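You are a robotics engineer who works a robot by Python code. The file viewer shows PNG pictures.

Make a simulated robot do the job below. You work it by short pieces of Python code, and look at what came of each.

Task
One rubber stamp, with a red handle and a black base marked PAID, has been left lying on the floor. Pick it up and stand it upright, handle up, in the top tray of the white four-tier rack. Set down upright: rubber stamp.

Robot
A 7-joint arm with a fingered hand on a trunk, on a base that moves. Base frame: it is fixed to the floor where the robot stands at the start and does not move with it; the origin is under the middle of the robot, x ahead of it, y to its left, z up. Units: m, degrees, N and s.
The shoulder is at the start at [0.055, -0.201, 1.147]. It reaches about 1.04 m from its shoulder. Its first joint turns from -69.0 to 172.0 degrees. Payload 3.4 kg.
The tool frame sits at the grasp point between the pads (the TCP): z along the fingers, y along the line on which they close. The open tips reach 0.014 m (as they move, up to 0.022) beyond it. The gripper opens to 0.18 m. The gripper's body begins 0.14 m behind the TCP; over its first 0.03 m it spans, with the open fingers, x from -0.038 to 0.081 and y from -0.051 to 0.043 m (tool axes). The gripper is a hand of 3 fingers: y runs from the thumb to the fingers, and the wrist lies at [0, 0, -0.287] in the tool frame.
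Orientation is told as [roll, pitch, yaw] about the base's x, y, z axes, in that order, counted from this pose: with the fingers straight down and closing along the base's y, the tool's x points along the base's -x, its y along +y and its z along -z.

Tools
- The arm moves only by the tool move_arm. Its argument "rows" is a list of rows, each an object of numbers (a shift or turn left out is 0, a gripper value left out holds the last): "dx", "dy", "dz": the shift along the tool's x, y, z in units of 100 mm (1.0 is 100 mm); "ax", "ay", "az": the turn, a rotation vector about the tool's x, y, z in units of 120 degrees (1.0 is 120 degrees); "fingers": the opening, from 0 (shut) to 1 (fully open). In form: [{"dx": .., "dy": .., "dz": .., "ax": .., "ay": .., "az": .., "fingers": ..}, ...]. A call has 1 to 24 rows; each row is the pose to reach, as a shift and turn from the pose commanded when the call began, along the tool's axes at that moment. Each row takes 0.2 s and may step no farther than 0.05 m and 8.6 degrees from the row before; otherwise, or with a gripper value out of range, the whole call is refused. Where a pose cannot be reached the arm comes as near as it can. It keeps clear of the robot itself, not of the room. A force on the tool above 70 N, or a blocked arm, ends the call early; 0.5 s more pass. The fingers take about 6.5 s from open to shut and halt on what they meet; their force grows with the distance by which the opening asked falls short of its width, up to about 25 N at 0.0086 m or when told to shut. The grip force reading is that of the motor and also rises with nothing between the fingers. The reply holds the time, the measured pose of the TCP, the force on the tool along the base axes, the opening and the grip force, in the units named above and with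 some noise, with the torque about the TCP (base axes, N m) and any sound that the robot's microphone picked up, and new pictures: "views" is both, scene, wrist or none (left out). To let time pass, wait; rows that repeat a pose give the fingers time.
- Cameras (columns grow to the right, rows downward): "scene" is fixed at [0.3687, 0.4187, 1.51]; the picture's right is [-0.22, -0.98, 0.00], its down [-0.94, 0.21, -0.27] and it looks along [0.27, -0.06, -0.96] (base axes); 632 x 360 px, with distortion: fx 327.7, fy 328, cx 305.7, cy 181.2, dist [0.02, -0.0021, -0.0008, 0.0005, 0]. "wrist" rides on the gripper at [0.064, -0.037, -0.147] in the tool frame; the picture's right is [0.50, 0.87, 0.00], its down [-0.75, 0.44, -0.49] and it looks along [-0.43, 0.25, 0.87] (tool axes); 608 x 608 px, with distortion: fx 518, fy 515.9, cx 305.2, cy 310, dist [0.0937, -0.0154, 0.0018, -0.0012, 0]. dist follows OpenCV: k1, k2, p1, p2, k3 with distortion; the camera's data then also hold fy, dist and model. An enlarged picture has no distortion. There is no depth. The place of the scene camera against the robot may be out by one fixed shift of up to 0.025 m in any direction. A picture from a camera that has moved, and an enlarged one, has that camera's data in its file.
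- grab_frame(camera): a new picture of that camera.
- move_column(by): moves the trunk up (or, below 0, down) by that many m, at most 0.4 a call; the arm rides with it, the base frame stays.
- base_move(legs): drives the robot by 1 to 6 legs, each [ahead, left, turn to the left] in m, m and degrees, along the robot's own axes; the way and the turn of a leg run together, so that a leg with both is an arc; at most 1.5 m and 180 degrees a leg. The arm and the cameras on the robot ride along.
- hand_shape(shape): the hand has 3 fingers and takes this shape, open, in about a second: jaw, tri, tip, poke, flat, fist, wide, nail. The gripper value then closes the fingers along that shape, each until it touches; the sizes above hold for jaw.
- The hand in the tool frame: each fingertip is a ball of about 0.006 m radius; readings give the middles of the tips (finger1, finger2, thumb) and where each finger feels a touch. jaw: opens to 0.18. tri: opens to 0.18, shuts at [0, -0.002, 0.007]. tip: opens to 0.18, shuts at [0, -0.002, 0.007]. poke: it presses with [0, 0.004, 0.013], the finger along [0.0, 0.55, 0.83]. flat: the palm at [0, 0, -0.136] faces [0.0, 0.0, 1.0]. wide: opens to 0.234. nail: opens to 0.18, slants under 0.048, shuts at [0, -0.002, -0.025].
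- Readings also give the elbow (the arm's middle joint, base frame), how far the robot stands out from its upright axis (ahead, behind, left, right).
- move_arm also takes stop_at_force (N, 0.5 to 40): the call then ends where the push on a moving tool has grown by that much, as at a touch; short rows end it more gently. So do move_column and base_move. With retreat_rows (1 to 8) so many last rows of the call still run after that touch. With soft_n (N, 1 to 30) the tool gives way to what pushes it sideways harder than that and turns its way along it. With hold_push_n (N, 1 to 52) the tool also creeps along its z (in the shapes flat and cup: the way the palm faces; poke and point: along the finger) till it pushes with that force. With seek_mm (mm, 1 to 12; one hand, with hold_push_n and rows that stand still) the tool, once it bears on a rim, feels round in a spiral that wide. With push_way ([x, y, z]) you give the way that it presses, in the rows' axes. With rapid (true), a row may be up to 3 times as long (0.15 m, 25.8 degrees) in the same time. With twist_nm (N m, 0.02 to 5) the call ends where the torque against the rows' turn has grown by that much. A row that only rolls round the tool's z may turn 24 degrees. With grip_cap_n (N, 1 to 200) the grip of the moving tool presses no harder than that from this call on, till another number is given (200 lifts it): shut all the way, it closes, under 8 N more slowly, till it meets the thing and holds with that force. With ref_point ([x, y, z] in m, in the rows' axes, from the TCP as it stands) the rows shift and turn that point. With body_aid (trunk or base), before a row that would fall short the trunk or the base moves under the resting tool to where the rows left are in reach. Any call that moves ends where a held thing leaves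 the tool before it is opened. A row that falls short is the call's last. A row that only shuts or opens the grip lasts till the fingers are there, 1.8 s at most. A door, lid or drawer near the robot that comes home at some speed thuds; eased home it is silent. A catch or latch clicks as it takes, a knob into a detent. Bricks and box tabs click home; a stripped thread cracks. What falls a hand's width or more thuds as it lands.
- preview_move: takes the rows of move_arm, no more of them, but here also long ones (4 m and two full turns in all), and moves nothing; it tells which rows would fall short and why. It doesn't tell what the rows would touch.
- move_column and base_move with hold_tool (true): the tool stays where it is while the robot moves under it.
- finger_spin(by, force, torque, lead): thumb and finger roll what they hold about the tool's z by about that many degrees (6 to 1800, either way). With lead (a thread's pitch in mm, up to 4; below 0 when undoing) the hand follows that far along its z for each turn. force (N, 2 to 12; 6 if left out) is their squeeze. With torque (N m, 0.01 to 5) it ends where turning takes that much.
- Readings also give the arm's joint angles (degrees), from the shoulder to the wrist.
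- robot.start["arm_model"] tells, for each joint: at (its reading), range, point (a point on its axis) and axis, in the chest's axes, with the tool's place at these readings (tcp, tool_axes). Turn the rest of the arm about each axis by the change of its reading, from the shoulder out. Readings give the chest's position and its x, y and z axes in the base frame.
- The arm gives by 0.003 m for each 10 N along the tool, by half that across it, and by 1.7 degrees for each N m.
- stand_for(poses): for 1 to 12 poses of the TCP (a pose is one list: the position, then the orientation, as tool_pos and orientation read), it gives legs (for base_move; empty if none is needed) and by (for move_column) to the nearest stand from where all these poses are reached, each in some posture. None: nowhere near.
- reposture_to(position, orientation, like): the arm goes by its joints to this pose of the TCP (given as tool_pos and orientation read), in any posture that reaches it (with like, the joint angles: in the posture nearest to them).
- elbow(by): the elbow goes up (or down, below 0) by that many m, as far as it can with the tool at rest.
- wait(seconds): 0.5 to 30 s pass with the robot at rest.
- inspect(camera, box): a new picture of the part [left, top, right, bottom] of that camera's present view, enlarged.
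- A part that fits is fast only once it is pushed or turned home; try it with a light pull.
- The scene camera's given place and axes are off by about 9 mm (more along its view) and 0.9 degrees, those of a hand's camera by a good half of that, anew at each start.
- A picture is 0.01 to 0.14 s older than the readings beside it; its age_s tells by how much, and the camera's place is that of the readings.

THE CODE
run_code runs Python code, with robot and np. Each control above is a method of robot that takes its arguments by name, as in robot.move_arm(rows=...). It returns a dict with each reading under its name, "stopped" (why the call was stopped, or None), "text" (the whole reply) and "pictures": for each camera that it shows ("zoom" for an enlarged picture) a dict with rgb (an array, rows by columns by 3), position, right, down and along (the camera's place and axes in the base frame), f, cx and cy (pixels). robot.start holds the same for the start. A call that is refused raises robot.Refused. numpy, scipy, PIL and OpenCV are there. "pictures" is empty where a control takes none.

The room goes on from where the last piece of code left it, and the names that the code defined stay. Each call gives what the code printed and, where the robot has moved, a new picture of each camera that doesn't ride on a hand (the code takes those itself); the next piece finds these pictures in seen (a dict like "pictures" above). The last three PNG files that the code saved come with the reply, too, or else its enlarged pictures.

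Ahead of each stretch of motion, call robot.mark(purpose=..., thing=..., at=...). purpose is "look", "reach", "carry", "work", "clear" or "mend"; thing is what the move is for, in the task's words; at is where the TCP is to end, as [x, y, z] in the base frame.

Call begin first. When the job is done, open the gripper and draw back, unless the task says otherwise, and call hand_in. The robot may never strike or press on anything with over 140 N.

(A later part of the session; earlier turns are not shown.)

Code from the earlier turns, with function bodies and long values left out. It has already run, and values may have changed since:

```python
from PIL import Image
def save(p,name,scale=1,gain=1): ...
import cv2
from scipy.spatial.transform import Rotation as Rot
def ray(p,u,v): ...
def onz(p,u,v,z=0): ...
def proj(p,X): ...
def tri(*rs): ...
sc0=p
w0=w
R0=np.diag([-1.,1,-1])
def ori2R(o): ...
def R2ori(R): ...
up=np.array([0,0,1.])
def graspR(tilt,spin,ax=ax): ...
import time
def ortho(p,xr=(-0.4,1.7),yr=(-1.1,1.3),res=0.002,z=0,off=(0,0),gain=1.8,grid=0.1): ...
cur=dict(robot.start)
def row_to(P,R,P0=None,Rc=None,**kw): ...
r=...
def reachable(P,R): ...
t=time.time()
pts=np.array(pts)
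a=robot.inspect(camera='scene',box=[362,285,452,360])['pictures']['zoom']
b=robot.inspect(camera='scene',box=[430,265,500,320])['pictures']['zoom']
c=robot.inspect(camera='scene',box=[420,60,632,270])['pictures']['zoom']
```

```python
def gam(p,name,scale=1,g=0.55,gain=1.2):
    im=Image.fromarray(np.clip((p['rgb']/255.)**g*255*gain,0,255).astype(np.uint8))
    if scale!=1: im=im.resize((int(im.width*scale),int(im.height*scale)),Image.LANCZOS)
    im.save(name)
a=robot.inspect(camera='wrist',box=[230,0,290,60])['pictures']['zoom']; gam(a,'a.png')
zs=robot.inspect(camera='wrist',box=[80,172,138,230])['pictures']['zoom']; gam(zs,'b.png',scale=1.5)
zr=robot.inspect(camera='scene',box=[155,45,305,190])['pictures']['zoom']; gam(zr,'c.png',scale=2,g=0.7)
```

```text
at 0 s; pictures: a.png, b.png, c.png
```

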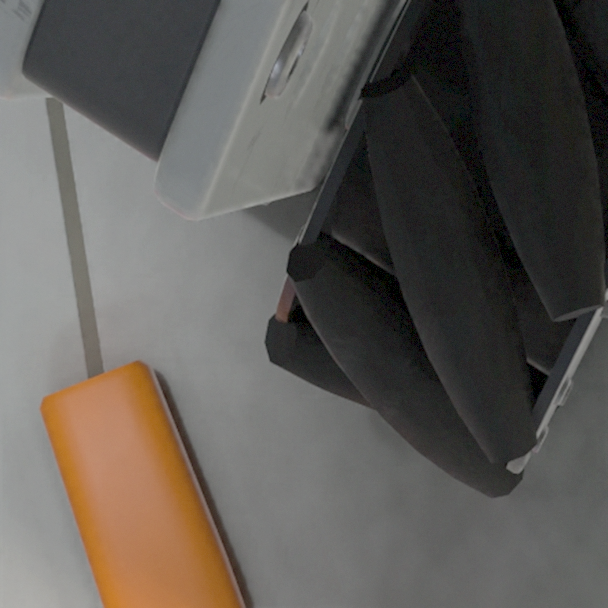

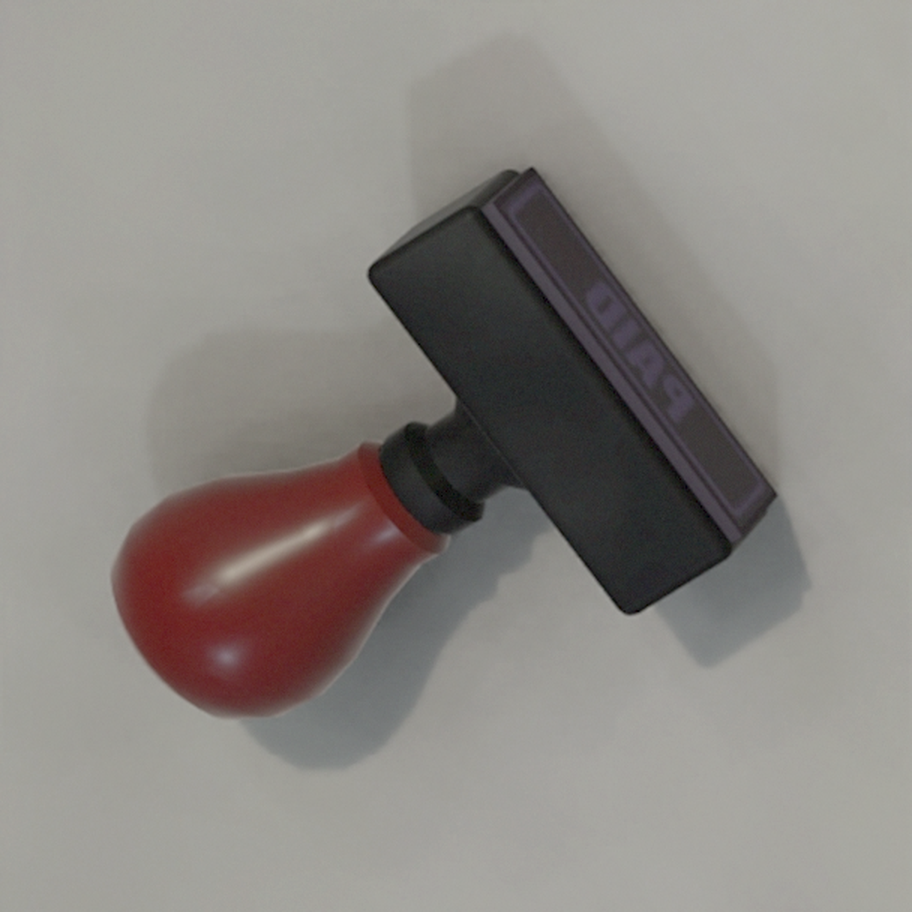

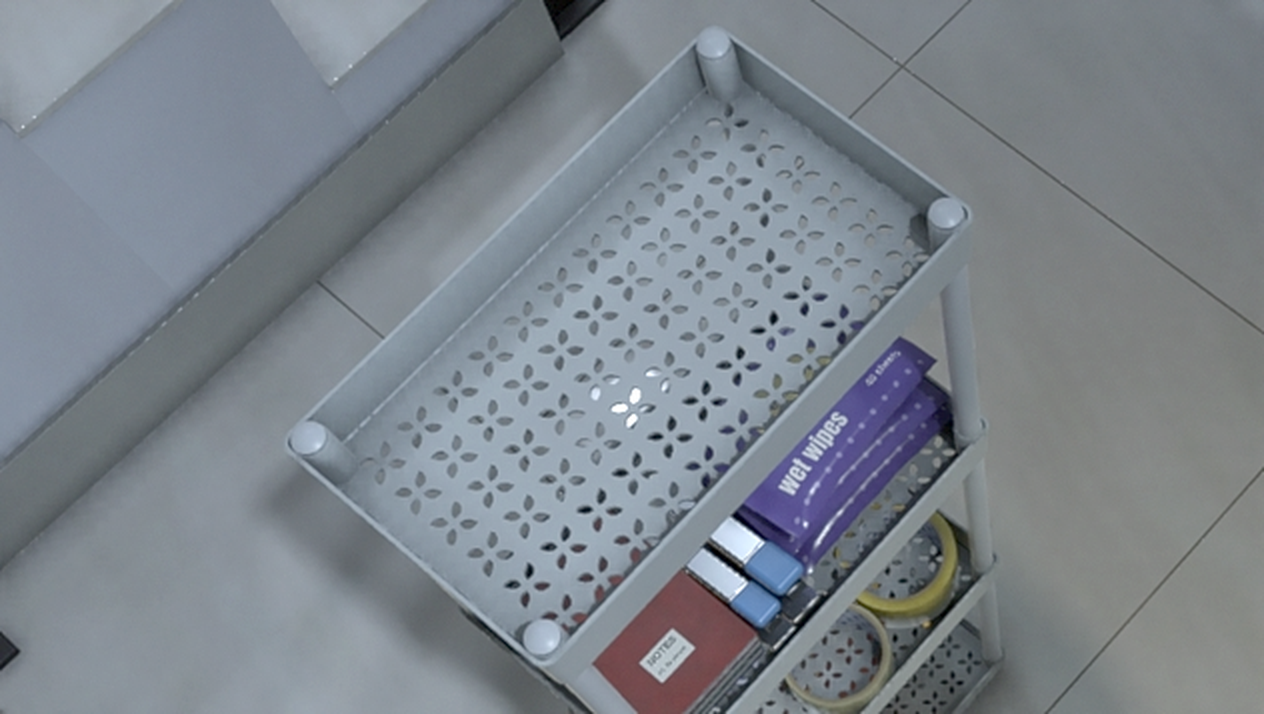

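```python
def show(r):
    global cur
    cur=r
    print(r['text'])
robot.mark(purpose='reach',thing='rubber stamp',at=[0.25,0.264,0.717])
r=robot.move_column(by=-0.25); show(r)
w1=robot.grab_frame(camera='wrist')['pictures']['wrist']; gam(w1,'w.png',g=0.7)
sc1=robot.grab_frame(camera='scene')['pictures']['scene']
print({k:v for k,v in sc1.items() if k!='rgb'})
im,px=ortho(sc1,off=(0.052,0.04)); Image.fromarray(im).save('o1.png')
```

```text
clock: 3.8
tool_pos: [0.2482, 0.2637, 0.7167]
orientation: [0.0, 0.2, 0.0]
wrist_force: [0.0, 0.5, 0.4]
moment: [0.0, 0.0, -0.01]
grip_width: 0.1801
grasp_force: 0.1
shape: jaw
fingertips: [[0.0835, 0.0478, 0.007], [-0.0829, 0.0479, 0.0068], [-0.0004, -0.0962, 0.0064]]
joint angles: [162.2, -23.7, -87.7, 100.1, -56.2, 71.4, -151.2]
elbow: [0.4438, -0.0156, 1.105]
trunk travel left (down, up): [-0.005, 0.537]
robot x, y, heading: [0.0012, -0.0018, -0.2]
stands out: [0.595, 0.287, 0.349, 0.279]
chest position: [0.1687, -0.0006, 0.8987]
chest axes: [[0.8346, 0.0, -0.5508], [0.0, 1.0, -0.0001], [0.5508, 0.0001, 0.8346]]
{'position': array([0.3687, 0.4187, 1.51  ]), 'right': array([-0.2213, -0.9752,  0.    ]), 'down': array([-0.9384,  0.213 , -0.2721]), 'along': array([ 0.2654, -0.0602, -0.9623]), 'f': 327.7, 'cx': 305.7, 'cy': 181.2, 'fy': 328.0, 'dist': array([ 0.02  , -0.0021, -0.0008,  0.0005,  0.    ]), 'model': 'radial', 'age_s': 0.105}
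at 4 s; pictures: scene, w.png, o1.png
```

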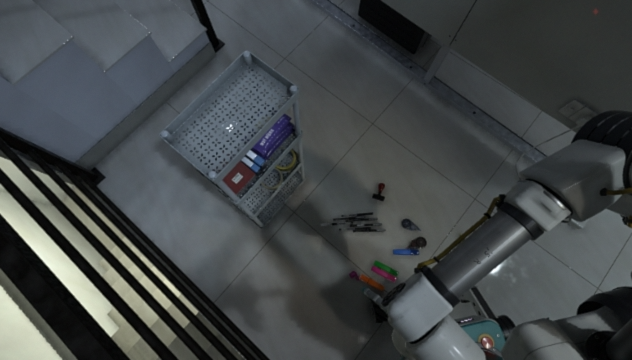

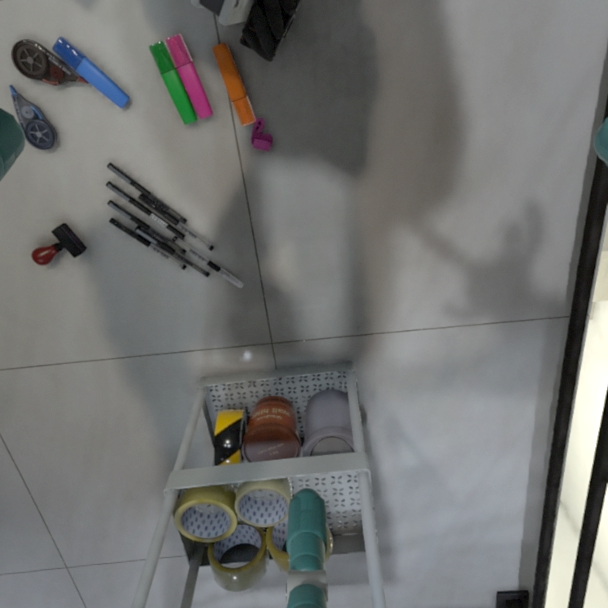

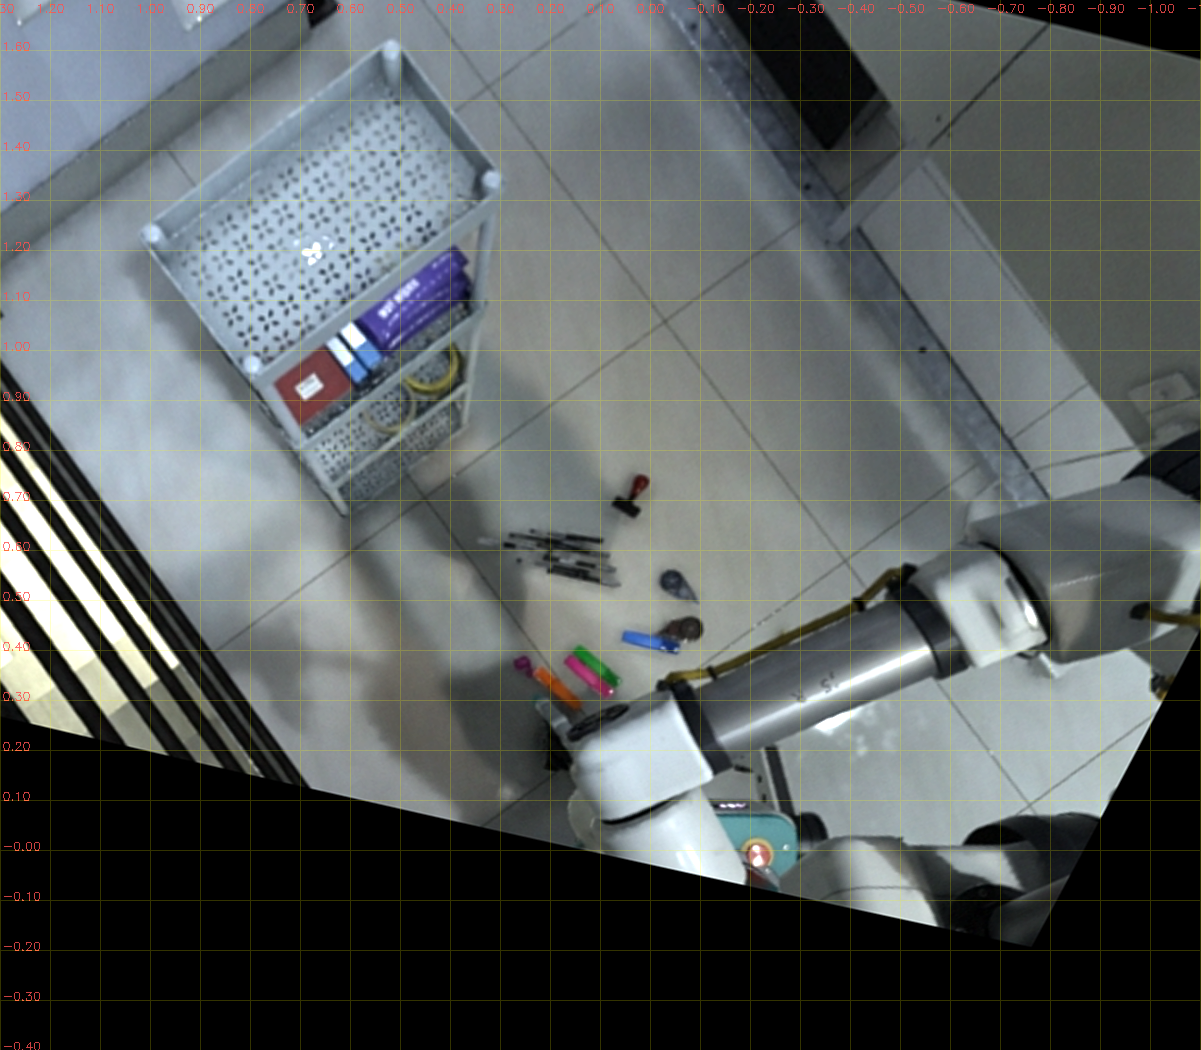

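```python
am=robot.start['arm_model']
q_at=np.array(am['at']); rng=np.array(am['range']); PT=np.array(am['point']); AX=np.array(am['axis']); AX/=np.linalg.norm(AX,axis=1)[:,None]
def fk(q,cp,cR):
    R=np.eye(3); t=np.zeros(3); ps=[];axs=[]
    for i in range(7):
        ps.append(R@PT[i]+t); axs.append(R@AX[i])
        Ri=cv2.Rodrigues(AX[i]*np.radians(q[i]-q_at[i]))[0]
        t=R@(PT[i]-Ri@PT[i])+t; R=R@Ri
    return cp+cR@(R@np.array(am['tcp'])+t), cR@R@np.array(am['tool_axes']).T, cp+np.array(ps)@cR.T, np.array(axs)@cR.T
def chest(r): return np.array(r['chest position']),np.array(r['chest axes']).T
cp,cR=chest(cur); cp_low,cR_low=cp.copy(),cR.copy()
P,R,ps,_=fk(cur['joint angles'],cp,cR); print(P,R2ori(R),ps[1],ps[3])
from scipy.optimize import least_squares
def ik(P,R,cp,cR,q0,wq=2e-5,qref=None):
    qref=np.array(q0,float) if qref is None else qref
    def f(q):
        p,r,_,_=fk(q,cp,cR)
        return np.r_[p-P,0.3*Rot.from_matrix(r@R.T).as_rotvec(),wq*(q-qref)]
    s=least_squares(f,np.clip(q0,rng[:,0]+.1,rng[:,1]-.1),bounds=(rng[:,0],rng[:,1]),x_scale=50)
    return s.x,np.linalg.norm(s.fun[:6])
Rz=lambda a:Rot.from_euler('z',a,degrees=True).as_matrix()
# base plan
def twist_end(pose,leg,s=1.):
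    a,l,t=leg[0]*s,leg[1]*s,np.radians(leg[2]*s)
    V=np.eye(2) if abs(t)<1e-9 else np.array([[np.sin(t),-(1-np.cos(t))],[1-np.cos(t),np.sin(t)]])/t
    d=Rz(pose[2])[:2,:2]@V@[a,l]
    return np.array([pose[0]+d[0],pose[1]+d[1],pose[2]+np.degrees(t)])
def leg_to(pose,goal):
    t=np.radians(goal[2]-pose[2])
    V=np.eye(2) if abs(t)<1e-9 else np.array([[np.sin(t),-(1-np.cos(t))],[1-np.cos(t),np.sin(t)]])/t
    al=np.linalg.solve(V,Rz(pose[2])[:2,:2].T@(np.array(goal[:2])-pose[:2]))
    return [float(al[0]),float(al[1]),float(np.degrees(t))]
def pose_FL(fl,h): 
    c=np.array(fl)-Rz(h)[:2,:2]@[0.21,0.193]; return np.array([c[0],c[1],h])
B0=np.array(cur['robot x, y, heading']); B1=pose_FL((0.235,-0.06),0); B2=pose_FL((0.275,-0.095),62)
print(B1,B2,leg_to(B0,B1),leg_to(B1,B2))
im,px=ortho(sc0,xr=(-0.4,1.1),yr=(-1.0,0.7),res=0.0015,off=(0.052,0.04))
def drawbase(im,px,B,col):
    for sx in(1,-1):
        for sy in(1,-1):
            for (x0,x1,y0,y1) in((0.16,0.26,0.168,0.22),(0.18,0.24,0.10,0.168)):
                q=np.array([[x0,y0],[x1,y0],[x1,y1],[x0,y1]])*[sx,sy]@Rz(B[2])[:2,:2].T+B[:2]
                cv2.polylines(im,[np.array([px(*k) for k in q])],True,col,1)
for A,Bq in((B0,B1),(B1,B2)):
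    for s_ in np.linspace(0,1,7): drawbase(im,px,twist_end(A,leg_to(A,Bq),s_),(0,160,255))
drawbase(im,px,B2,(255,0,0)); Image.fromarray(im).save('o1.png')
cp2=np.r_[B2[:2],0]+Rz(B2[2])@cp_low; cR2=Rz(B2[2])@cR_low
Rg=graspR(20,180); Pg=np.array([0.732,0.019,0.024])
def placeR(al,th=20):
    h=np.array([np.cos(np.radians(al)),np.sin(np.radians(al)),0]);t=np.radians(th)
    z=h*np.cos(t)-up*np.sin(t); y=-(up*np.cos(t)+h*np.sin(t)); return np.stack([np.cross(y,z),y,z],1)
rs=np.random.RandomState(0)
for name,P,R in(('grasp',Pg,Rg),('place',np.array([0.83,0.546,0.83]),placeR(80))):
    print(name,R2ori(R))
    for i in range(14):
        q,e=ik(P,R,cp2,cR2,rs.uniform(rng[:,0],rng[:,1]),wq=2e-6)
        if e<1e-3: print(np.round(q),fk(q,cp2,cR2)[2][3])
```

```text
[0.2459 0.2635 0.7208] [ 0.0176 -0.0483  0.0651] [ 0.1824 -0.2014  0.89  ] [ 0.4456 -0.0172  1.1044]
[ 0.025 -0.253  0.   ] [ 0.3468 -0.371  62.    ] [0.024238402541781584, -0.25115820609743117, 0.2] [0.2259277501436032, -0.28040011628922906, 62.0]
grasp [20.  0. 60.]
[  45.   24.  -42.   44. -112.   43.   82.] [ 0.7794 -0.2829  0.5435]
[  68.   30. -110.   46.  -51.   20.   77.] [ 0.8476 -0.2159  0.5985]
[ 50. -20.  74.  59. 164.  65.  32.] [ 0.5745 -0.152   0.5371]
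[ 41.  23. -45.  65.  48. -48. -71.] [ 0.7563 -0.3024  0.5325]
[  59.  -22.   71.   50.  -26.  -61. -135.] [ 0.5887 -0.0989  0.5639]
[ 35.   3.  -7.  61.  27. -62. -93.] [ 0.6472 -0.2736  0.5069]
[ 50.  30. -68.  67.  58. -38. -60.] [ 0.8101 -0.2835  0.5602]
[ 53.  29. -68.  44. -92.  35.  84.] [ 0.8139 -0.2626  0.5646]
[  80.  -15.  127.   45.  -65.  -45. -152.] [ 0.6666 -0.0362  0.618 ]
place [-70.   0. 170.]
[ 112.   25.  -76.   85.   25.  -49. -121.] [ 0.8968 -0.0527  0.8298]
[ 88. -23.   1.  79.  -6. -65. 170.] [0.6226 0.038  0.7121]
at 4 s; pictures: o1.png
```

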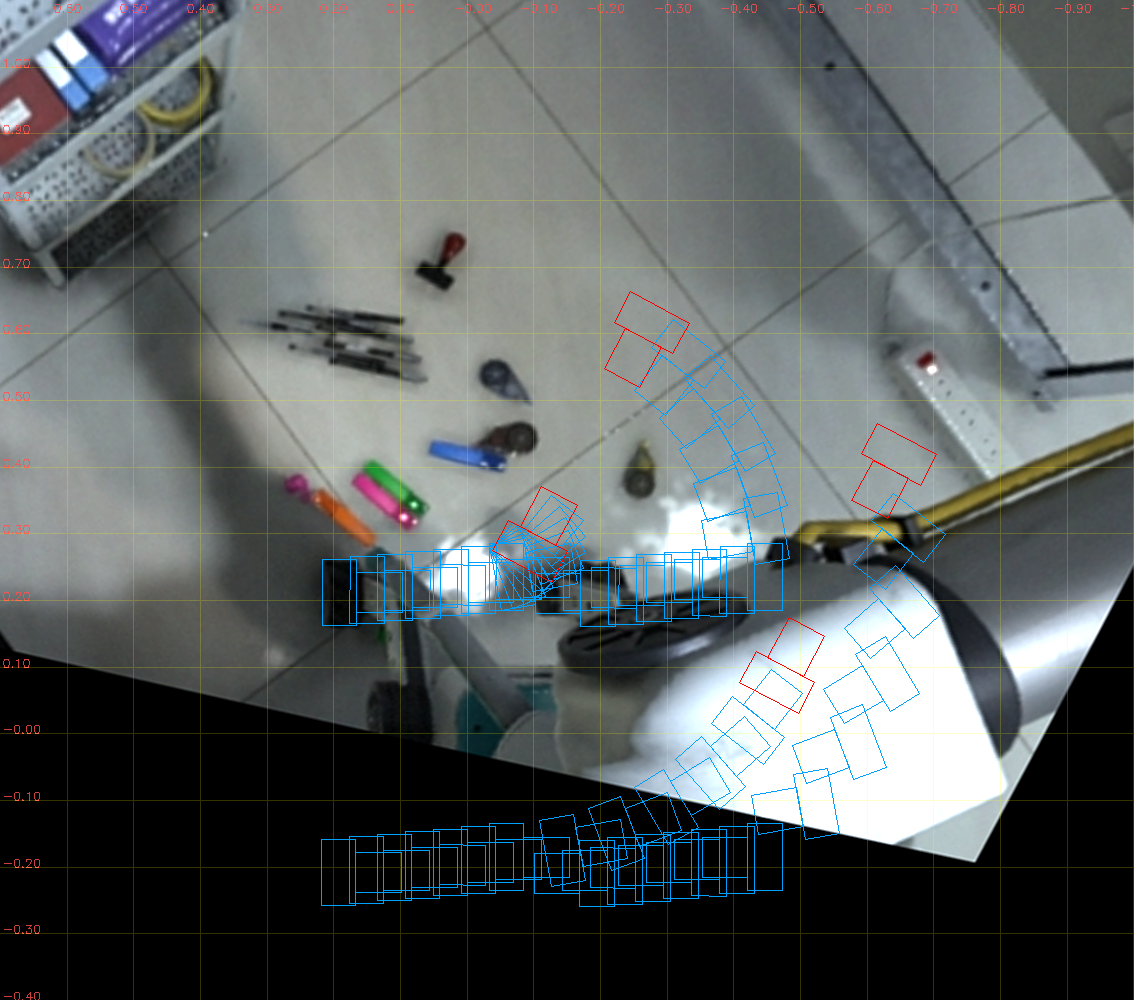

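```python
B1=pose_FL((0.235,-0.06),0); B2=pose_FL((0.275,-0.08),62)
l1=leg_to(B0,B1); l2=leg_to(B1,B2)
Bm=twist_end(B1,l2,0.45); print(l1,l2,Bm)
tc=np.r_[B2[:2],0]+Rz(B2[2])@np.array(cur['tool_pos'])
robot.mark(purpose='reach',thing='rubber stamp',at=[float(v) for v in tc])
r=robot.base_move(legs=[l1,[v*0.45 for v in l2]]); show(r)
sc2=r['pictures']['scene']; print({k:v for k,v in sc2.items() if k!='rgb'})
```

```text
[0.024238402541781584, -0.25115820609743117, 0.2] [0.23404353116537682, -0.2668931884514415, 62.0] [ 0.1549 -0.3433 27.9   ]
clock: 7.1
tool_pos: [0.2412, 0.0137, 0.717]
orientation: [-0.1, 0.2, 29.6]
wrist_force: [0.2, -0.3, 0.8]
moment: [-0.02, 0.0, 0.0]
grip_width: 0.1801
grasp_force: 0.1
shape: jaw
fingertips: [[0.0835, 0.0478, 0.007], [-0.0829, 0.0479, 0.0068], [-0.0004, -0.0962, 0.0064]]
joint angles: [162.0, -23.9, -87.8, 99.9, -56.2, 71.5, -151.2]
elbow: [0.5493, -0.1353, 1.1051]
trunk travel left (down, up): [-0.005, 0.537]
robot x, y, heading: [0.1548, -0.3362, 29.3]
stands out: [0.595, 0.282, 0.349, 0.279]
chest position: [0.3008, -0.2564, 0.8975]
chest axes: [[0.7268, 0.4106, -0.5507], [-0.4917, 0.8708, 0.0004], [0.4796, 0.2705, 0.8347]]
{'position': array([0.3687, 0.4187, 1.51  ]), 'right': array([-0.2213, -0.9752,  0.    ]), 'down': array([-0.9384,  0.213 , -0.2721]), 'along': array([ 0.2654, -0.0602, -0.9623]), 'f': 327.7, 'cx': 305.7, 'cy': 181.2, 'fy': 328.0, 'dist': array([ 0.02  , -0.0021, -0.0008,  0.0005,  0.    ]), 'model': 'radial', 'age_s': 0.106}
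at 7 s; pictures: scene
```

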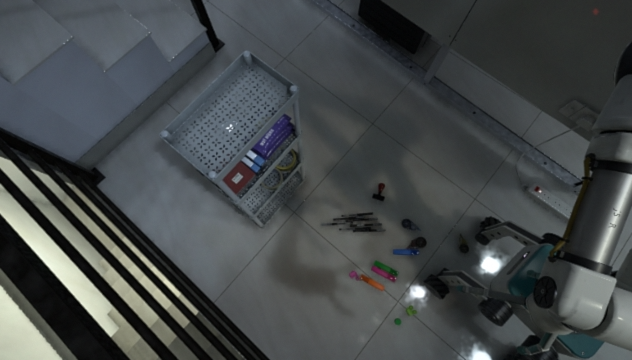

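```python
im,px=ortho(sc2,xr=(-0.3,1.1),yr=(-1.0,0.7),res=0.0015,off=(0.052,0.04))
Bc=np.array(cur['robot x, y, heading'])
for s_ in np.linspace(0,1,4): drawbase(im,px,twist_end(Bc,leg_to(Bc,B2),s_),(0,160,255))
Image.fromarray(im).save('o1.png')
a=robot.inspect(camera='scene',box=[340,255,460,335])['pictures']['zoom']; gam(a,'a.png',scale=2,g=0.7)
gam(dict(rgb=np.hstack([w0['rgb'][:120,130:330],w1['rgb'][:120,110:310]])),'b.png',scale=3,g=0.7)
g2=onz(sc2,410,311)+[0.052,0.04,0]; print(g2,proj(w0,g2),proj(w1,g2))
```

```text
[0.1743 0.0562 0.    ] [[221.461 -55.069]] [[196.1596 -75.0701]]
at 7 s; pictures: o1.png, a.png, b.png
```

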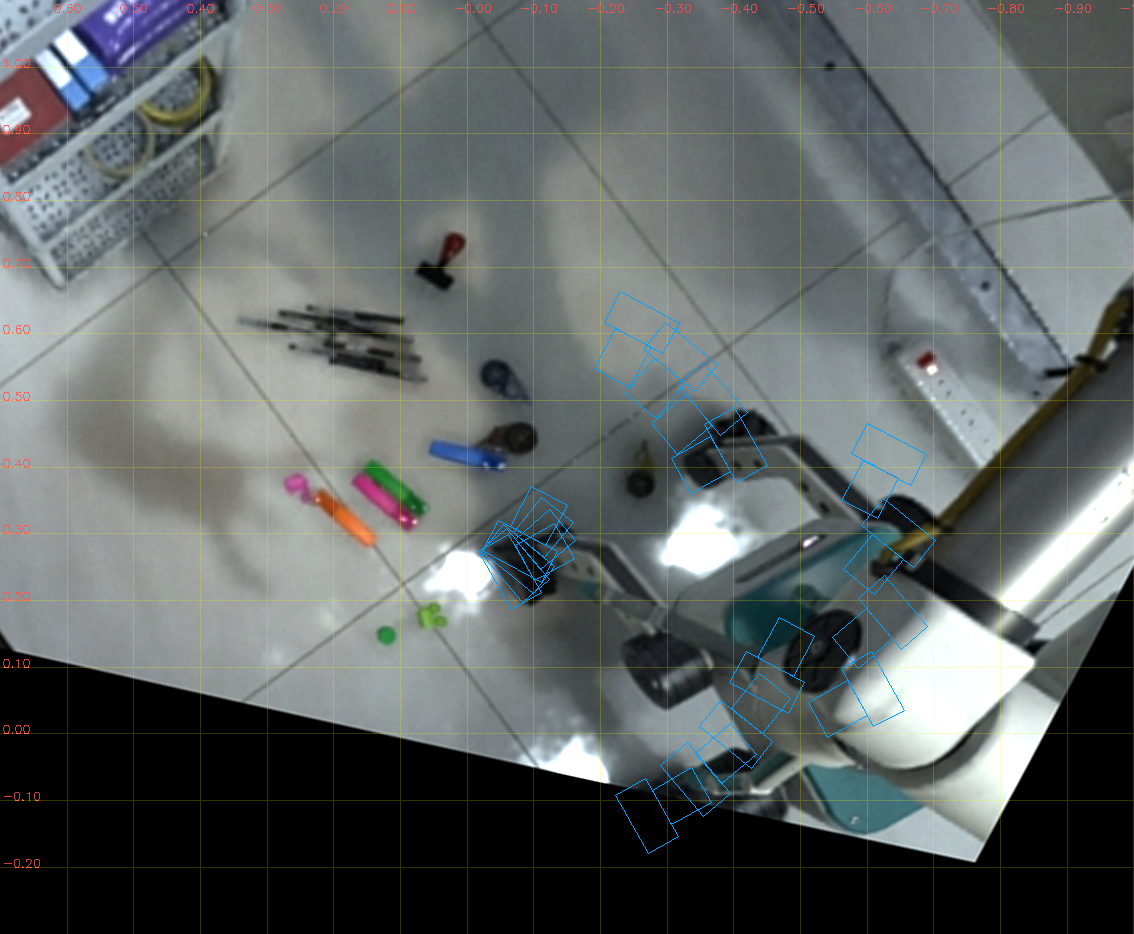

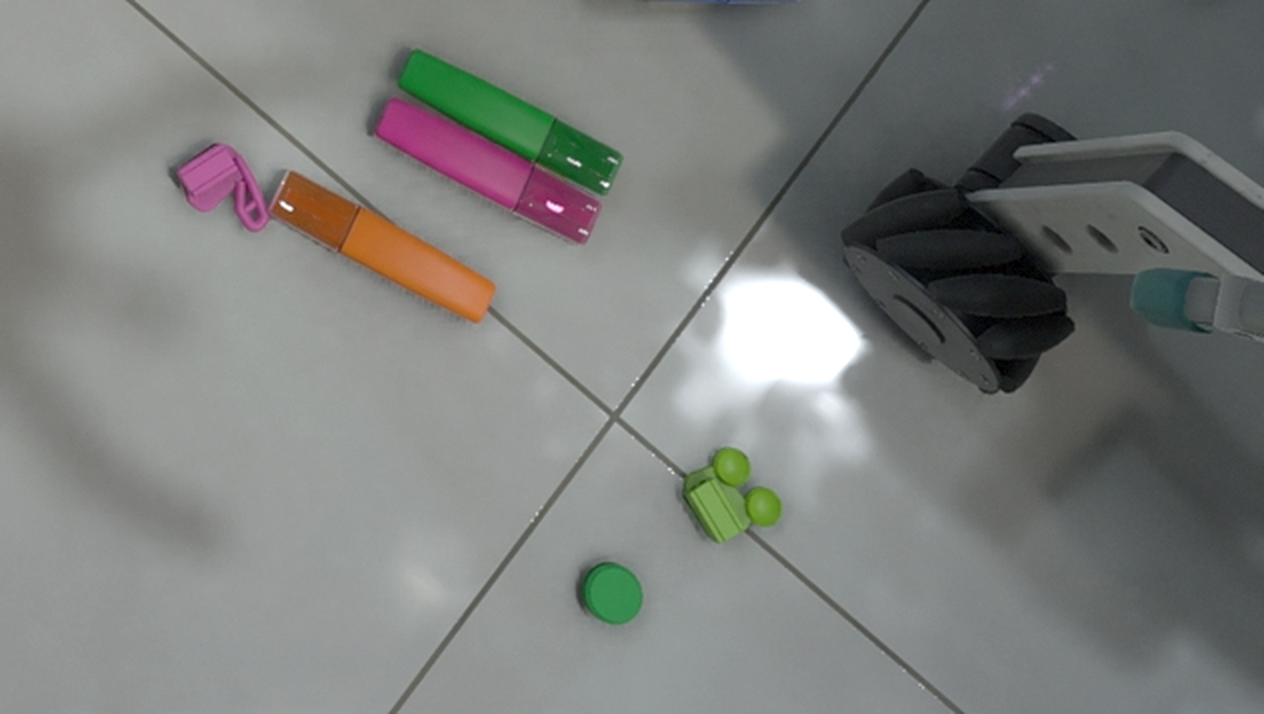

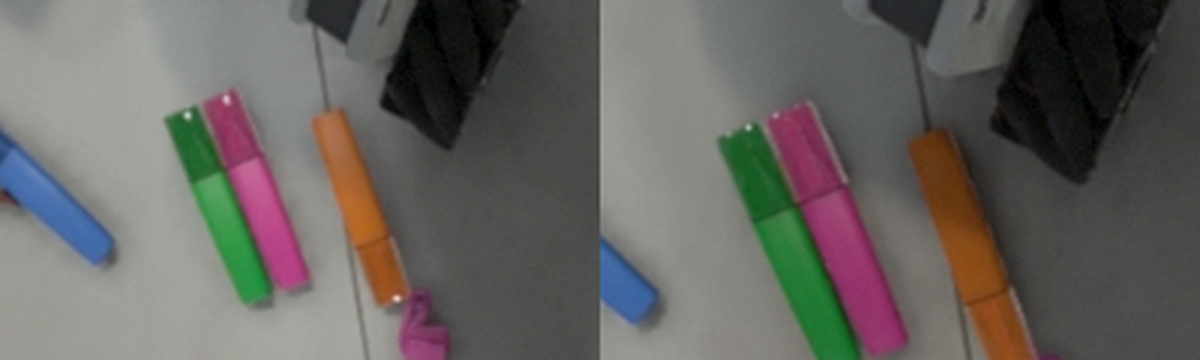

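```python
l=leg_to(Bc,B2-np.array([0,0,0.7])); print(l)
r=robot.base_move(legs=[l]); show(r)
sc3=r['pictures']['scene']
im,px=ortho(sc3,xr=(-0.3,1.1),yr=(-1.0,0.7),res=0.0015,off=(0.052,0.04))
Bc=np.array(cur['robot x, y, heading']); drawbase(im,px,Bc,(0,160,255))
Image.fromarray(im).save('o1.png')
w2=robot.grab_frame(camera='wrist')['pictures']['wrist']; gam(w2,'w.png',g=0.7)
```

```text
[0.12255943165982469, -0.15240695006003466, 31.999999999999993]
clock: 9.3
tool_pos: [0.2451, -0.0145, 0.7176]
orientation: [0.0, 0.2, 60.0]
wrist_force: [0.2, 0.2, -0.3]
moment: [-0.01, 0.02, 0.01]
grip_width: 0.1801
grasp_force: 0.1
shape: jaw
fingertips: [[0.0835, 0.0478, 0.007], [-0.0829, 0.0479, 0.0068], [-0.0004, -0.0962, 0.0064]]
joint angles: [162.0, -23.7, -87.8, 100.1, -56.3, 71.4, -151.2]
elbow: [0.5857, 0.0136, 1.1035]
trunk travel left (down, up): [-0.005, 0.537]
robot x, y, heading: [0.3512, -0.3626, 59.7]
stands out: [0.595, 0.281, 0.349, 0.279]
chest position: [0.4332, -0.217, 0.8985]
chest axes: [[0.4181, 0.7224, -0.5508], [-0.8654, 0.501, 0.0001], [0.276, 0.4766, 0.8347]]
at 9 s; pictures: scene, o1.png, w.png
```

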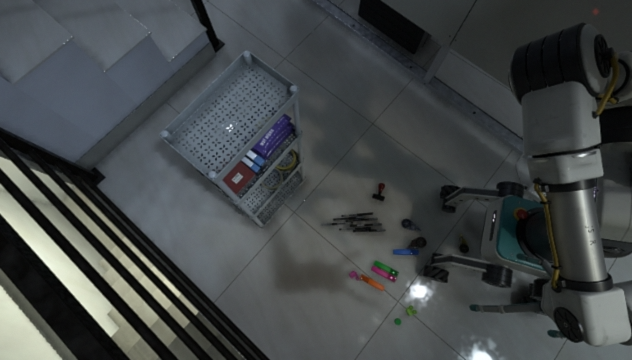

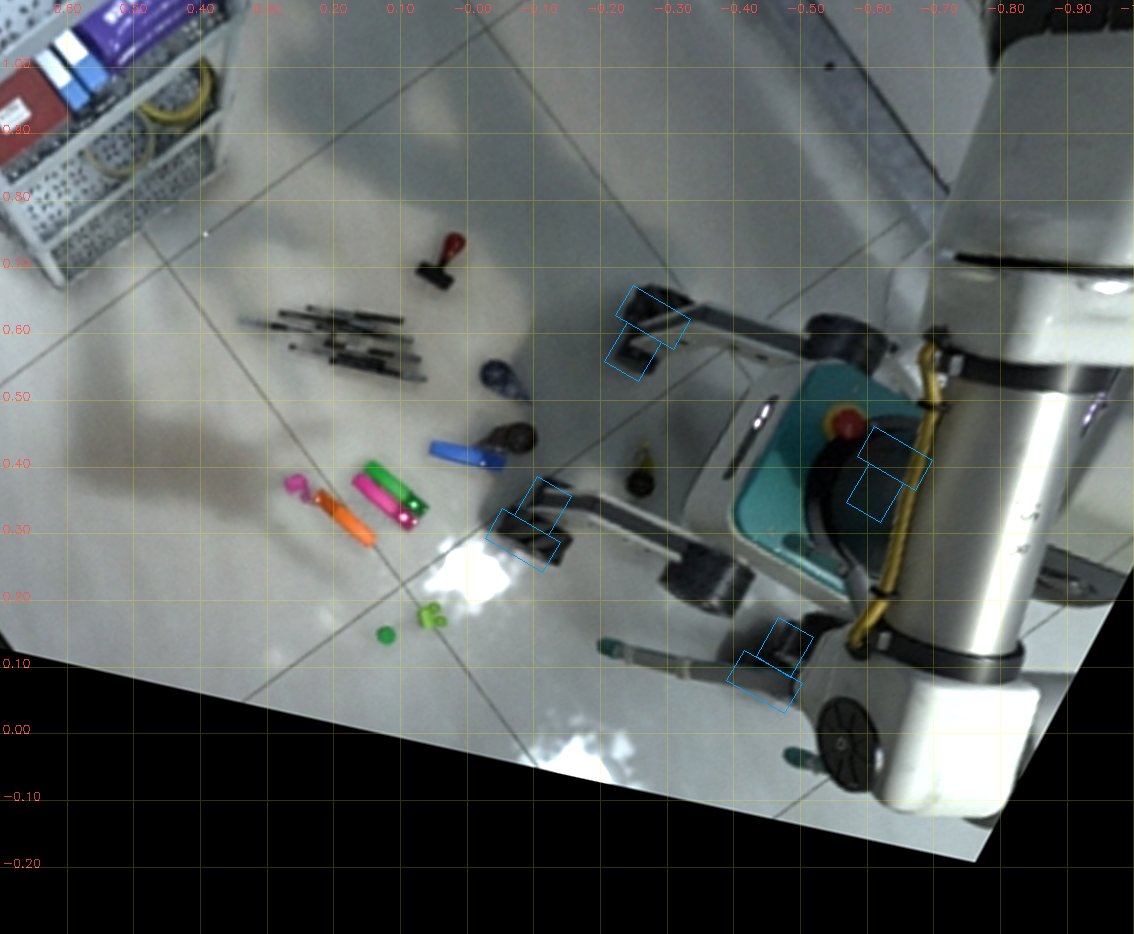

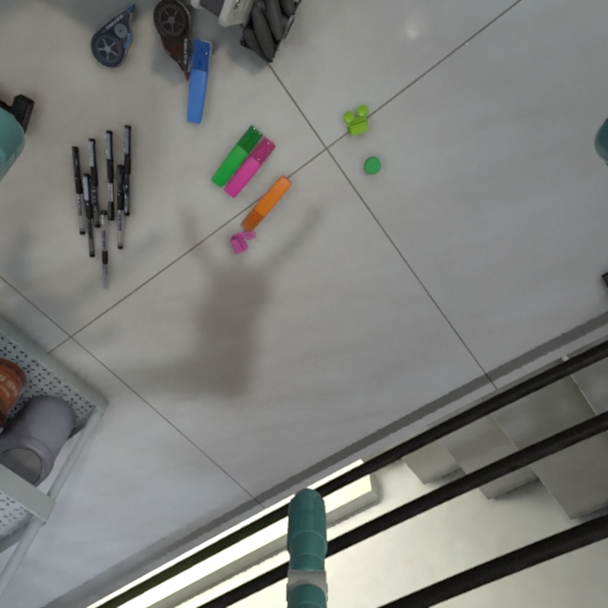

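```python
print('x2 w2',onz(w2,71,337),'w1',onz(w1,272,343),'w0',onz(w0,279,286))
print('pink w2',onz(w2,239,244,0.01),'w1',onz(w1,262,142,0.01),'w0',onz(w0,272,116,0.01))
cp,cR=chest(cur)
# finger1 (tool azimuth 30 deg) on the top of the handle
Rg=graspR(20,60)
f1=np.array([np.cos(np.radians(30)),np.sin(np.radians(30)),0]); print('f1 dir',Rg@f1,R2ori(Rg))
def placeR1(al,th=20): return placeR(al,th)@Rz(-120)
print('place f1 dir',placeR1(100)@f1)
from scipy.spatial.transform import Slerp
P0=np.array(cur['tool_pos']); Rc=ori2R(cur['orientation'])
Ppre=Pg-0.11*Rg[:,2]
def path1(s):
    yaw=60-240*s
    Rt=Rot.from_rotvec(Rot.from_matrix(Rg@(Rz(-180)@R0).T).as_rotvec()*s).as_matrix()
    C=np.array([0.62,0.06,0.55])
    return (1-s)**2*P0+2*s*(1-s)*C+s*s*Ppre, Rt@Rz(yaw)@R0
q=np.array(cur['joint angles'])
for s_ in np.linspace(0,1,11):
    P,R=path1(s_); q,e=ik(P,R,cp,cR,q); print(round(s_,1),P,np.round(q),round(e,4),fk(q,cp,cR)[2][3])
qpre=q
qg,e=ik(Pg,Rg,cp,cR,q); print('grasp',np.round(qg),e)
for al in (85,105,126):
    q=qpre.copy(); sl=Slerp([0,1],Rot.from_matrix([Rg,placeR1(al)]))
    print(al,np.degrees(Rot.from_matrix(Rg.T@placeR1(al)).magnitude()))
    for s_ in np.linspace(0,1,13):
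        P=(1-s_)**2*Ppre+2*s_*(1-s_)*np.array([0.9,0.05,0.95])+s_*s_*np.array([0.84,0.53,0.92])
        q,e=ik(P,sl(s_).as_matrix(),cp,cR,q)
        if round(s_*12)%3==0: print('  ',P,np.round(q),round(e,4),fk(q,cp,cR)[2][3])
rows=[row_to(*path1(s_)) for s_ in np.linspace(0,1,21)[1:]]+[row_to(Pg,Rg)]
print(robot.preview_move(rows=rows)['text'])
```

```text
x2 w2 [0.6967 0.4552 0.    ] w1 [ 0.7045  0.4492 -0.    ] w0 [0.7022 0.454  0.    ]
pink w2 [0.361 0.257 0.01 ] w1 [0.3694 0.2534 0.01  ] w0 [0.3693 0.2577 0.01  ]
f1 dir [ 0.8138 -0.4698 -0.342 ] [ -10.3141  -17.2294 -178.4333]
place f1 dir [-0.0594  0.3368  0.9397]
0.0 [ 0.2451 -0.0145  0.7176] [ 167.  -23.  -91.  101.  -51.   67. -155.] 0.0 [ 0.5819 -0.0016  1.1257]
0.1 [ 0.3178 -0.0009  0.6815] [ 168.  -14. -101.  112.  -53.   56. -135.] 0.0 [ 0.6387 -0.0156  1.1435]
0.2 [0.3858 0.0099 0.6404] [ 170.   -8. -113.  121.  -56.   43. -116.] 0.0 [ 0.6766 -0.0325  1.1555]
0.3 [0.4493 0.0181 0.5941] [ 170.   -5. -126.  127.  -61.   31.  -97.] 0.0 [ 0.7003 -0.0382  1.1546]
0.4 [0.5082 0.0236 0.5427] [ 170.   -7. -142.  129.  -64.   15.  -79.] 0.0 [ 0.6948 -0.0309  1.1488]
0.5 [0.5624 0.0264 0.4862] [ 158.   -0. -147.  127.  -91.   17.  -40.] 0.0 [ 0.7627 -0.0104  1.0893]
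0.6 [0.6121 0.0265 0.4247] [ 144.   15. -147.  122. -106.   25.  -19.] 0.0 [ 0.8658 -0.034   0.9984]
0.7 [0.6571 0.024  0.358 ] [ 133.   26. -147.  115. -110.   25.   -8.] 0.0 [ 0.9239 -0.0776  0.9203]
0.8 [0.6975 0.0187 0.2862] [ 122.   33. -147.  103. -105.   19.   -1.] 0.0 [ 0.9473 -0.114   0.8555]
0.9 [0.7334 0.0108 0.2093] [ 107.   39. -141.   89.  -88.   15.   -8.] 0.0 [ 0.9566 -0.1657  0.78  ]
1.0 [0.7646 0.0002 0.1274] [  86.   43. -124.   72.  -66.   17.  -21.] 0.0 [ 0.9374 -0.2283  0.6937]
grasp [  69.   29. -110.   46.  -54.   20.  -42.] 1.600731098802816e-05
85 135.34152987748294
   [0.7646 0.0002 0.1274] [  86.   43. -124.   72.  -66.   17.  -21.] 0.0 [ 0.9374 -0.2283  0.6937]
   [0.8201 0.052  0.4854] [ 127.   66. -115.  122. -110.   55.    6.] 0.0 [ 0.9998 -0.3185  0.8891]
   [0.8511 0.1575 0.7368] [ 149.   61. -103.  121. -101.   70.  -19.] 0.0 [ 0.9898 -0.2977  0.9779]
   [0.8578 0.3169 0.8817] [ 153.   47.  -99.  102. -106.   59.  -48.] 0.0 [ 0.9642 -0.2184  1.0267]
   [0.84 0.53 0.92] [ 142.   27.  -97.   68. -105.   31.  -88.] 0.0 [ 0.9098 -0.0829  0.999 ]
105 148.60028519008094
   [0.7646 0.0002 0.1274] [  86.   43. -124.   72.  -66.   17.  -21.] 0.0 [ 0.9374 -0.2283  0.6937]
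   [0.8201 0.052  0.4854] [ 126.   70. -115.  122. -109.   49.   -3.] 0.0 [ 0.998  -0.3443  0.8835]
   [0.8511 0.1575 0.7368] [ 146.   69. -101.  120.  -97.   59.  -35.] 0.0 [ 0.9938 -0.3426  0.9485]
   [0.8578 0.3169 0.8817] [145.  55. -95.  99. -91.  46. -75.] 0.0 [ 0.9854 -0.2527  0.9807]
   [0.84 0.53 0.92] [ 125.   27.  -76.   55.  -69.   37. -149.] 0.0 [ 0.9199 -0.0712  0.9109]
126 163.09194952250022
   [0.7646 0.0002 0.1274] [  86.   43. -124.   72.  -66.   17.  -21.] 0.0 [ 0.9374 -0.2283  0.6937]
   [0.8201 0.052  0.4854] [ 125.   74. -116.  120. -104.   43.  -14.] 0.0 [ 0.9946 -0.3695  0.879 ]
   [0.8511 0.1575 0.7368] [ 141.   75. -101.  117.  -85.   49.  -57.] 0.0 [ 0.9918 -0.378   0.923 ]
   [0.8578 0.3169 0.8817] [ 133.   57.  -88.   90.  -64.   44. -113.] 0.0 [ 0.9946 -0.2578  0.933 ]
   [0.84 0.53 0.92] [ 114.   13.  -31.   38.  -90.   68. -172.] 0.0334 [ 0.8657 -0.0146  0.859 ]
would fall short: row 16, 17, 18, 19, 20, 21 (row 16: joint 3, 7 at its end (1 is at the shoulder); short by 0.02 m and 164.0 degrees; another posture of the arm reaches the last pose; with body_aid the robot looks for a place from which the rows are in reach)
fingertips at the last pose, as now bent (base frame): [[0.808, -0.027, -0.015], [0.649, -0.031, 0.034], [0.733, 0.113, 0.034]]
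at 9 s; pictures: scene
```

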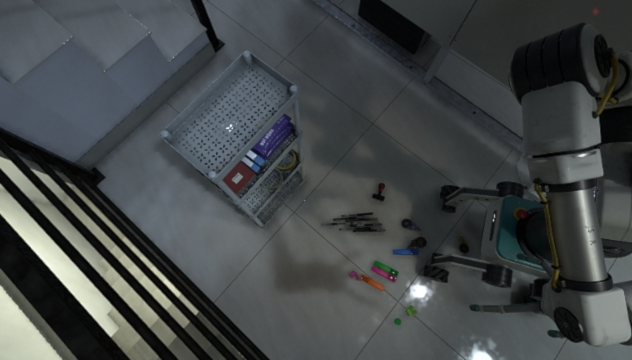

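```python
def rows_from(poses,fingers=None,P0=None,Rc=None):
    P0=np.array(cur['tool_pos']) if P0 is None else P0
    Rc=ori2R(cur['orientation']) if Rc is None else Rc
    rows=[];prev=np.zeros(3)
    for i,(P,R) in enumerate(poses):
        d=Rc.T@(np.array(P)-P0)*10; v=Rot.from_matrix(Rc.T@R).as_rotvec(degrees=True)
        n=np.linalg.norm(v)
        if n>1e-6:
            v2=v*(1-360/n)
            if np.linalg.norm(v2-prev)<np.linalg.norm(v-prev): v=v2
        prev=v; a=v/120
        row=dict(dx=float(d[0]),dy=float(d[1]),dz=float(d[2]),ax=float(a[0]),ay=float(a[1]),az=float(a[2]))
        if fingers is not None: row['fingers']=float(fingers if np.isscalar(fingers) else fingers[i])
        rows.append(row)
    return rows
def resample(f,dp=0.045,da=8.0,N=400,n=None):
    ss=np.linspace(0,1,N); ps=[f(s) for s in ss]
    c=[0]
    for a,b in zip(ps[:-1],ps[1:]):
        c.append(c[-1]+max(np.linalg.norm(a[0]-b[0])/dp,np.degrees(Rot.from_matrix(a[1].T@b[1]).magnitude())/da))
    n=int(np.ceil(c[-1])) if n is None else n
    return [f(s) for s in np.interp(np.linspace(0,c[-1],n+1)[1:],c,ss)]
q0=np.array(cur['joint angles'])
qpre,e=ik(Ppre,Rg,cp,cR,np.array([60,40,-75,72,-95,35,-30.])); print(np.round(qpre),e)
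Pf0,Rf0=fk(q0,cp,cR)[:2]
def path1(s):
    P,R=fk(q0+(qpre-q0)*s,cp,cR)[:2]
    return P+(1-s)*(P0-Pf0),R
for s_ in np.linspace(0,1,11):
    P,R,ps,_=fk(q0+(qpre-q0)*s_,cp,cR); print(P,R2ori(R).round(),'u',round(P[:2]@[0.809,0.588],2),'elbow',ps[3],'wrist',ps[5])
poses=resample(path1); print(len(poses))
print(robot.preview_move(rows=rows_from(poses[1::2]+[(Ppre,Rg),(Pg,Rg)]))['text'])
print(poses[23][0],R2ori(poses[23][1]))
```

```text
[ 60.  45. -76.  71. -98.  38. -16.] 4.016888195773216e-06
[ 0.2436 -0.0175  0.7198] [ 0.  0. 60.] u 0.19 elbow [0.5867 0.015  1.1033] wrist [ 0.2436 -0.0174  1.007 ]
[0.2236 0.0402 0.7513] [ 8. 11. 41.] u 0.2 elbow [0.6487 0.0376 1.0632] wrist [0.2927 0.0448 1.03  ]
[0.2287 0.1095 0.7694] [ 8. 25. 19.] u 0.25 elbow [0.7067 0.0493 1.01  ] wrist [0.3547 0.1086 1.0275]
[0.2588 0.1832 0.7645] [-1. 36. -7.] u 0.32 elbow [0.7586 0.0476 0.9475] wrist [0.4255 0.1667 0.9977]
[0.3107 0.2509 0.73  ] [-19.  39. -40.] u 0.4 elbow [0.8027 0.031  0.8802] wrist [0.5008 0.2115 0.9415]
[0.3792 0.3009 0.6638] [-35.  32. -71.] u 0.48 elbow [ 0.8382 -0.0009  0.8132] wrist [0.5761 0.2364 0.8626]
[0.4579 0.322  0.5694] [-43.  19. -95.] u 0.56 elbow [ 0.8648 -0.0469  0.7514] wrist [0.6473 0.2357 0.7673]
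[0.5404 0.305  0.4552] [ -43.    4. -116.] u 0.62 elbow [ 0.883  -0.1047  0.6994] wrist [0.7116 0.2063 0.6637]
[0.6212 0.2448 0.3337] [ -37.   -9. -135.] u 0.65 elbow [ 0.8942 -0.171   0.6609] wrist [0.7669 0.1472 0.5612]
[0.6964 0.1414 0.2196] [ -25.  -17. -157.] u 0.65 elbow [ 0.8998 -0.2416  0.6383] wrist [0.8126 0.0604 0.4694]
[0.7646 0.0002 0.1274] [ -10.  -17. -178.] u 0.62 elbow [ 0.902  -0.312   0.6327] wrist [ 0.8497 -0.049   0.3972]
34
every row is in reach
fingertips at the last pose, as now bent (base frame): [[0.808, -0.027, -0.015], [0.649, -0.031, 0.034], [0.733, 0.113, 0.034]]
[0.5759 0.2854 0.4027] [ -41.236    -1.7752 -123.9119]
at 9 s; pictures: scene
```

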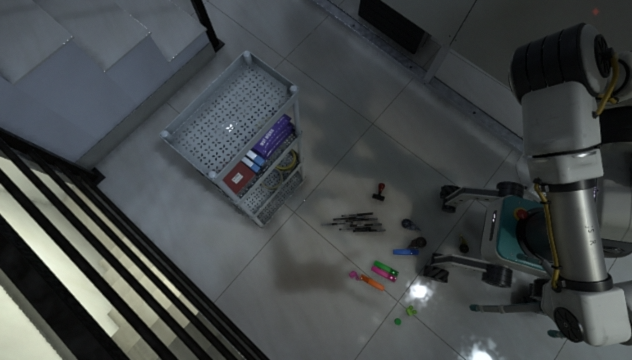

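```python
def mk(C):
    def path(s):
        yaw=60-240*s
        Rt=Rot.from_rotvec(Rot.from_matrix(Rg@(Rz(-180)@R0).T).as_rotvec()*(1-(1-s)**2)).as_matrix()
        return (1-s)**2*P0+2*s*(1-s)*np.array(C)+s*s*Ppre, Rt@Rz(yaw)@R0
    return path
for C in ([0.55,0.02,0.45],[0.55,0.12,0.48],[0.55,0.2,0.5]):
    f=mk(C); poses=resample(f); print(C,len(poses))
    print(robot.preview_move(rows=rows_from(poses[1::2]+[(Ppre,Rg),(Pg,Rg)]))['text'])
    q=q0.copy()
    for s_ in np.linspace(0,1,6):
        P,R=f(s_); q,e=ik(P,R,cp,cR,q,qref=q0+(qpre-q0)*s_); print(round(s_,1),P,np.round(q),round(e,4),fk(q,cp,cR)[2][3])
```

```text
[0.55, 0.02, 0.45] 31
every row is in reach
fingertips at the last pose, as now bent (base frame): [[0.808, -0.027, -0.015], [0.649, -0.031, 0.034], [0.733, 0.113, 0.034]]
0.0 [ 0.2451 -0.0145  0.7176] [ 167.  -23.  -91.  101.  -51.   67. -155.] 0.0 [ 0.5819 -0.0016  1.1257]
0.2 [ 0.3634 -0.0029  0.6084] [ 146.   -7. -101.  122.  -82.   62.  -96.] 0.0 [0.7196 0.039  1.0281]
0.4 [0.4746 0.0044 0.4947] [ 116.   19. -103.  130. -111.   71.  -60.] 0.0 [ 0.8822 -0.034   0.8323]
0.6 [0.5785 0.0073 0.3767] [  90.   44.  -95.  123. -123.   64.  -44.] 0.0 [ 0.951  -0.2136  0.7255]
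0.8 [0.6751 0.0059 0.2542] [  73.   52.  -86.  102. -117.   48.  -27.] 0.0 [ 0.9431 -0.2995  0.6881]
1.0 [0.7646 0.0002 0.1274] [ 60.  45. -76.  71. -98.  38. -16.] 0.0 [ 0.902  -0.312   0.6327]
[0.55, 0.12, 0.48] 31
every row is in reach
fingertips at the last pose, as now bent (base frame): [[0.808, -0.027, -0.015], [0.649, -0.031, 0.034], [0.733, 0.113, 0.034]]
0.0 [ 0.2451 -0.0145  0.7176] [ 167.  -23.  -91.  101.  -51.   67. -155.] 0.0 [ 0.5819 -0.0016  1.1257]
0.2 [0.3634 0.0291 0.618 ] [ 145.   -6. -101.  117.  -79.   63. -102.] 0.0 [0.7284 0.0367 1.0267]
0.4 [0.4746 0.0524 0.5091] [ 120.   18. -103.  123. -105.   68.  -66.] 0.0 [ 0.8767 -0.0244  0.86  ]
0.6 [0.5785 0.0553 0.3911] [  95.   40.  -95.  117. -117.   64.  -46.] 0.0 [ 0.9446 -0.1757  0.7388]
0.8 [0.6751 0.0379 0.2638] [  76.   49.  -86.   99. -115.   50.  -28.] 0.0 [ 0.941  -0.2753  0.6869]
1.0 [0.7646 0.0002 0.1274] [ 60.  45. -76.  71. -98.  38. -16.] 0.0 [ 0.902  -0.312   0.6327]
[0.55, 0.2, 0.5] 31
every row is in reach
fingertips at the last pose, as now bent (base frame): [[0.808, -0.027, -0.015], [0.649, -0.031, 0.034], [0.733, 0.113, 0.034]]
0.0 [ 0.2451 -0.0145  0.7176] [ 167.  -23.  -91.  101.  -51.   67. -155.] 0.0 [ 0.5819 -0.0016  1.1257]
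0.2 [0.3634 0.0547 0.6244] [ 145.   -6. -101.  113.  -78.   64. -107.] 0.0 [0.7327 0.0364 1.0238]
0.4 [0.4746 0.0908 0.5187] [ 122.   16. -103.  117. -100.   66.  -71.] 0.0 [ 0.87   -0.0171  0.8749]
0.6 [0.5785 0.0937 0.4007] [  99.   36.  -95.  112. -113.   63.  -48.] 0.0 [ 0.9371 -0.1477  0.7495]
0.8 [0.6751 0.0635 0.2702] [  78.   46.  -86.   97. -113.   51.  -28.] 0.0 [ 0.9382 -0.2554  0.6863]
1.0 [0.7646 0.0002 0.1274] [ 60.  45. -76.  71. -98.  38. -16.] 0.0 [ 0.902  -0.312   0.6327]
at 9 s; pictures: scene
```

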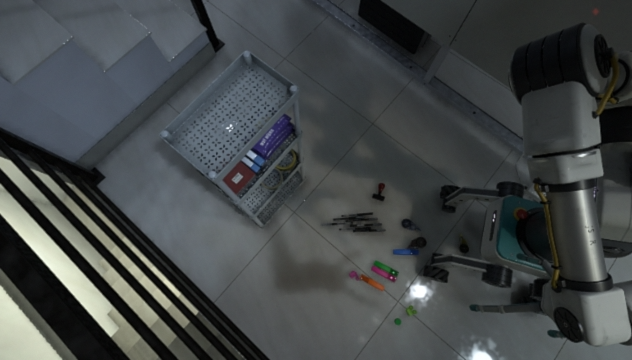

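```python
poses=resample(mk([0.55,0.12,0.48]))
robot.mark(purpose='reach',thing='rubber stamp',at=[float(v) for v in Ppre])
r=robot.move_arm(rows=rows_from(poses[:23],fingers=0.33),views='wrist'); show(r)
print(poses[22][0],R2ori(poses[22][1]))
w3=r['pictures']['wrist']; gam(w3,'w.png',g=0.7)
print(robot.preview_move(rows=rows_from(poses[23:]+[(Pg,Rg)]))['text'])
```

```text
clock: 15.3
tool_pos: [0.6459, 0.0443, 0.3011]
orientation: [-18.5, 0.6, -118.1]
wrist_force: [-0.2, 0.2, 0.1]
moment: [-0.01, 0.01, 0.0]
grip_width: 0.0594
grasp_force: 0.1
shape: jaw
fingertips: [[0.0316, 0.0183, 0.0067], [-0.0315, 0.0179, 0.0072], [0.0, -0.036, 0.0074]]
joint angles: [108.5, 40.0, -123.3, 106.0, -111.4, 36.1, -17.9]
elbow: [0.9584, -0.1635, 0.7935]
joints allow a turn about the tool's z of: [210.0, -170.0]
trunk travel left (down, up): [-0.005, 0.537]
robot x, y, heading: [0.3512, -0.3627, 59.7]
stands out: [0.616, 0.279, 0.266, 0.515]
chest position: [0.4371, -0.2176, 0.8977]
chest axes: [[0.4161, 0.723, -0.5515], [-0.8654, 0.501, 0.0039], [0.2792, 0.4757, 0.8342]]
[0.6473 0.0452 0.3024] [ -18.6438    0.7042 -117.9139]
every row is in reach
fingertips at the last pose, as now bent (base frame): [[0.76, 0.004, 0.007], [0.701, 0.002, 0.025], [0.732, 0.056, 0.025]]
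at 15 s; pictures: scene, w.png
```

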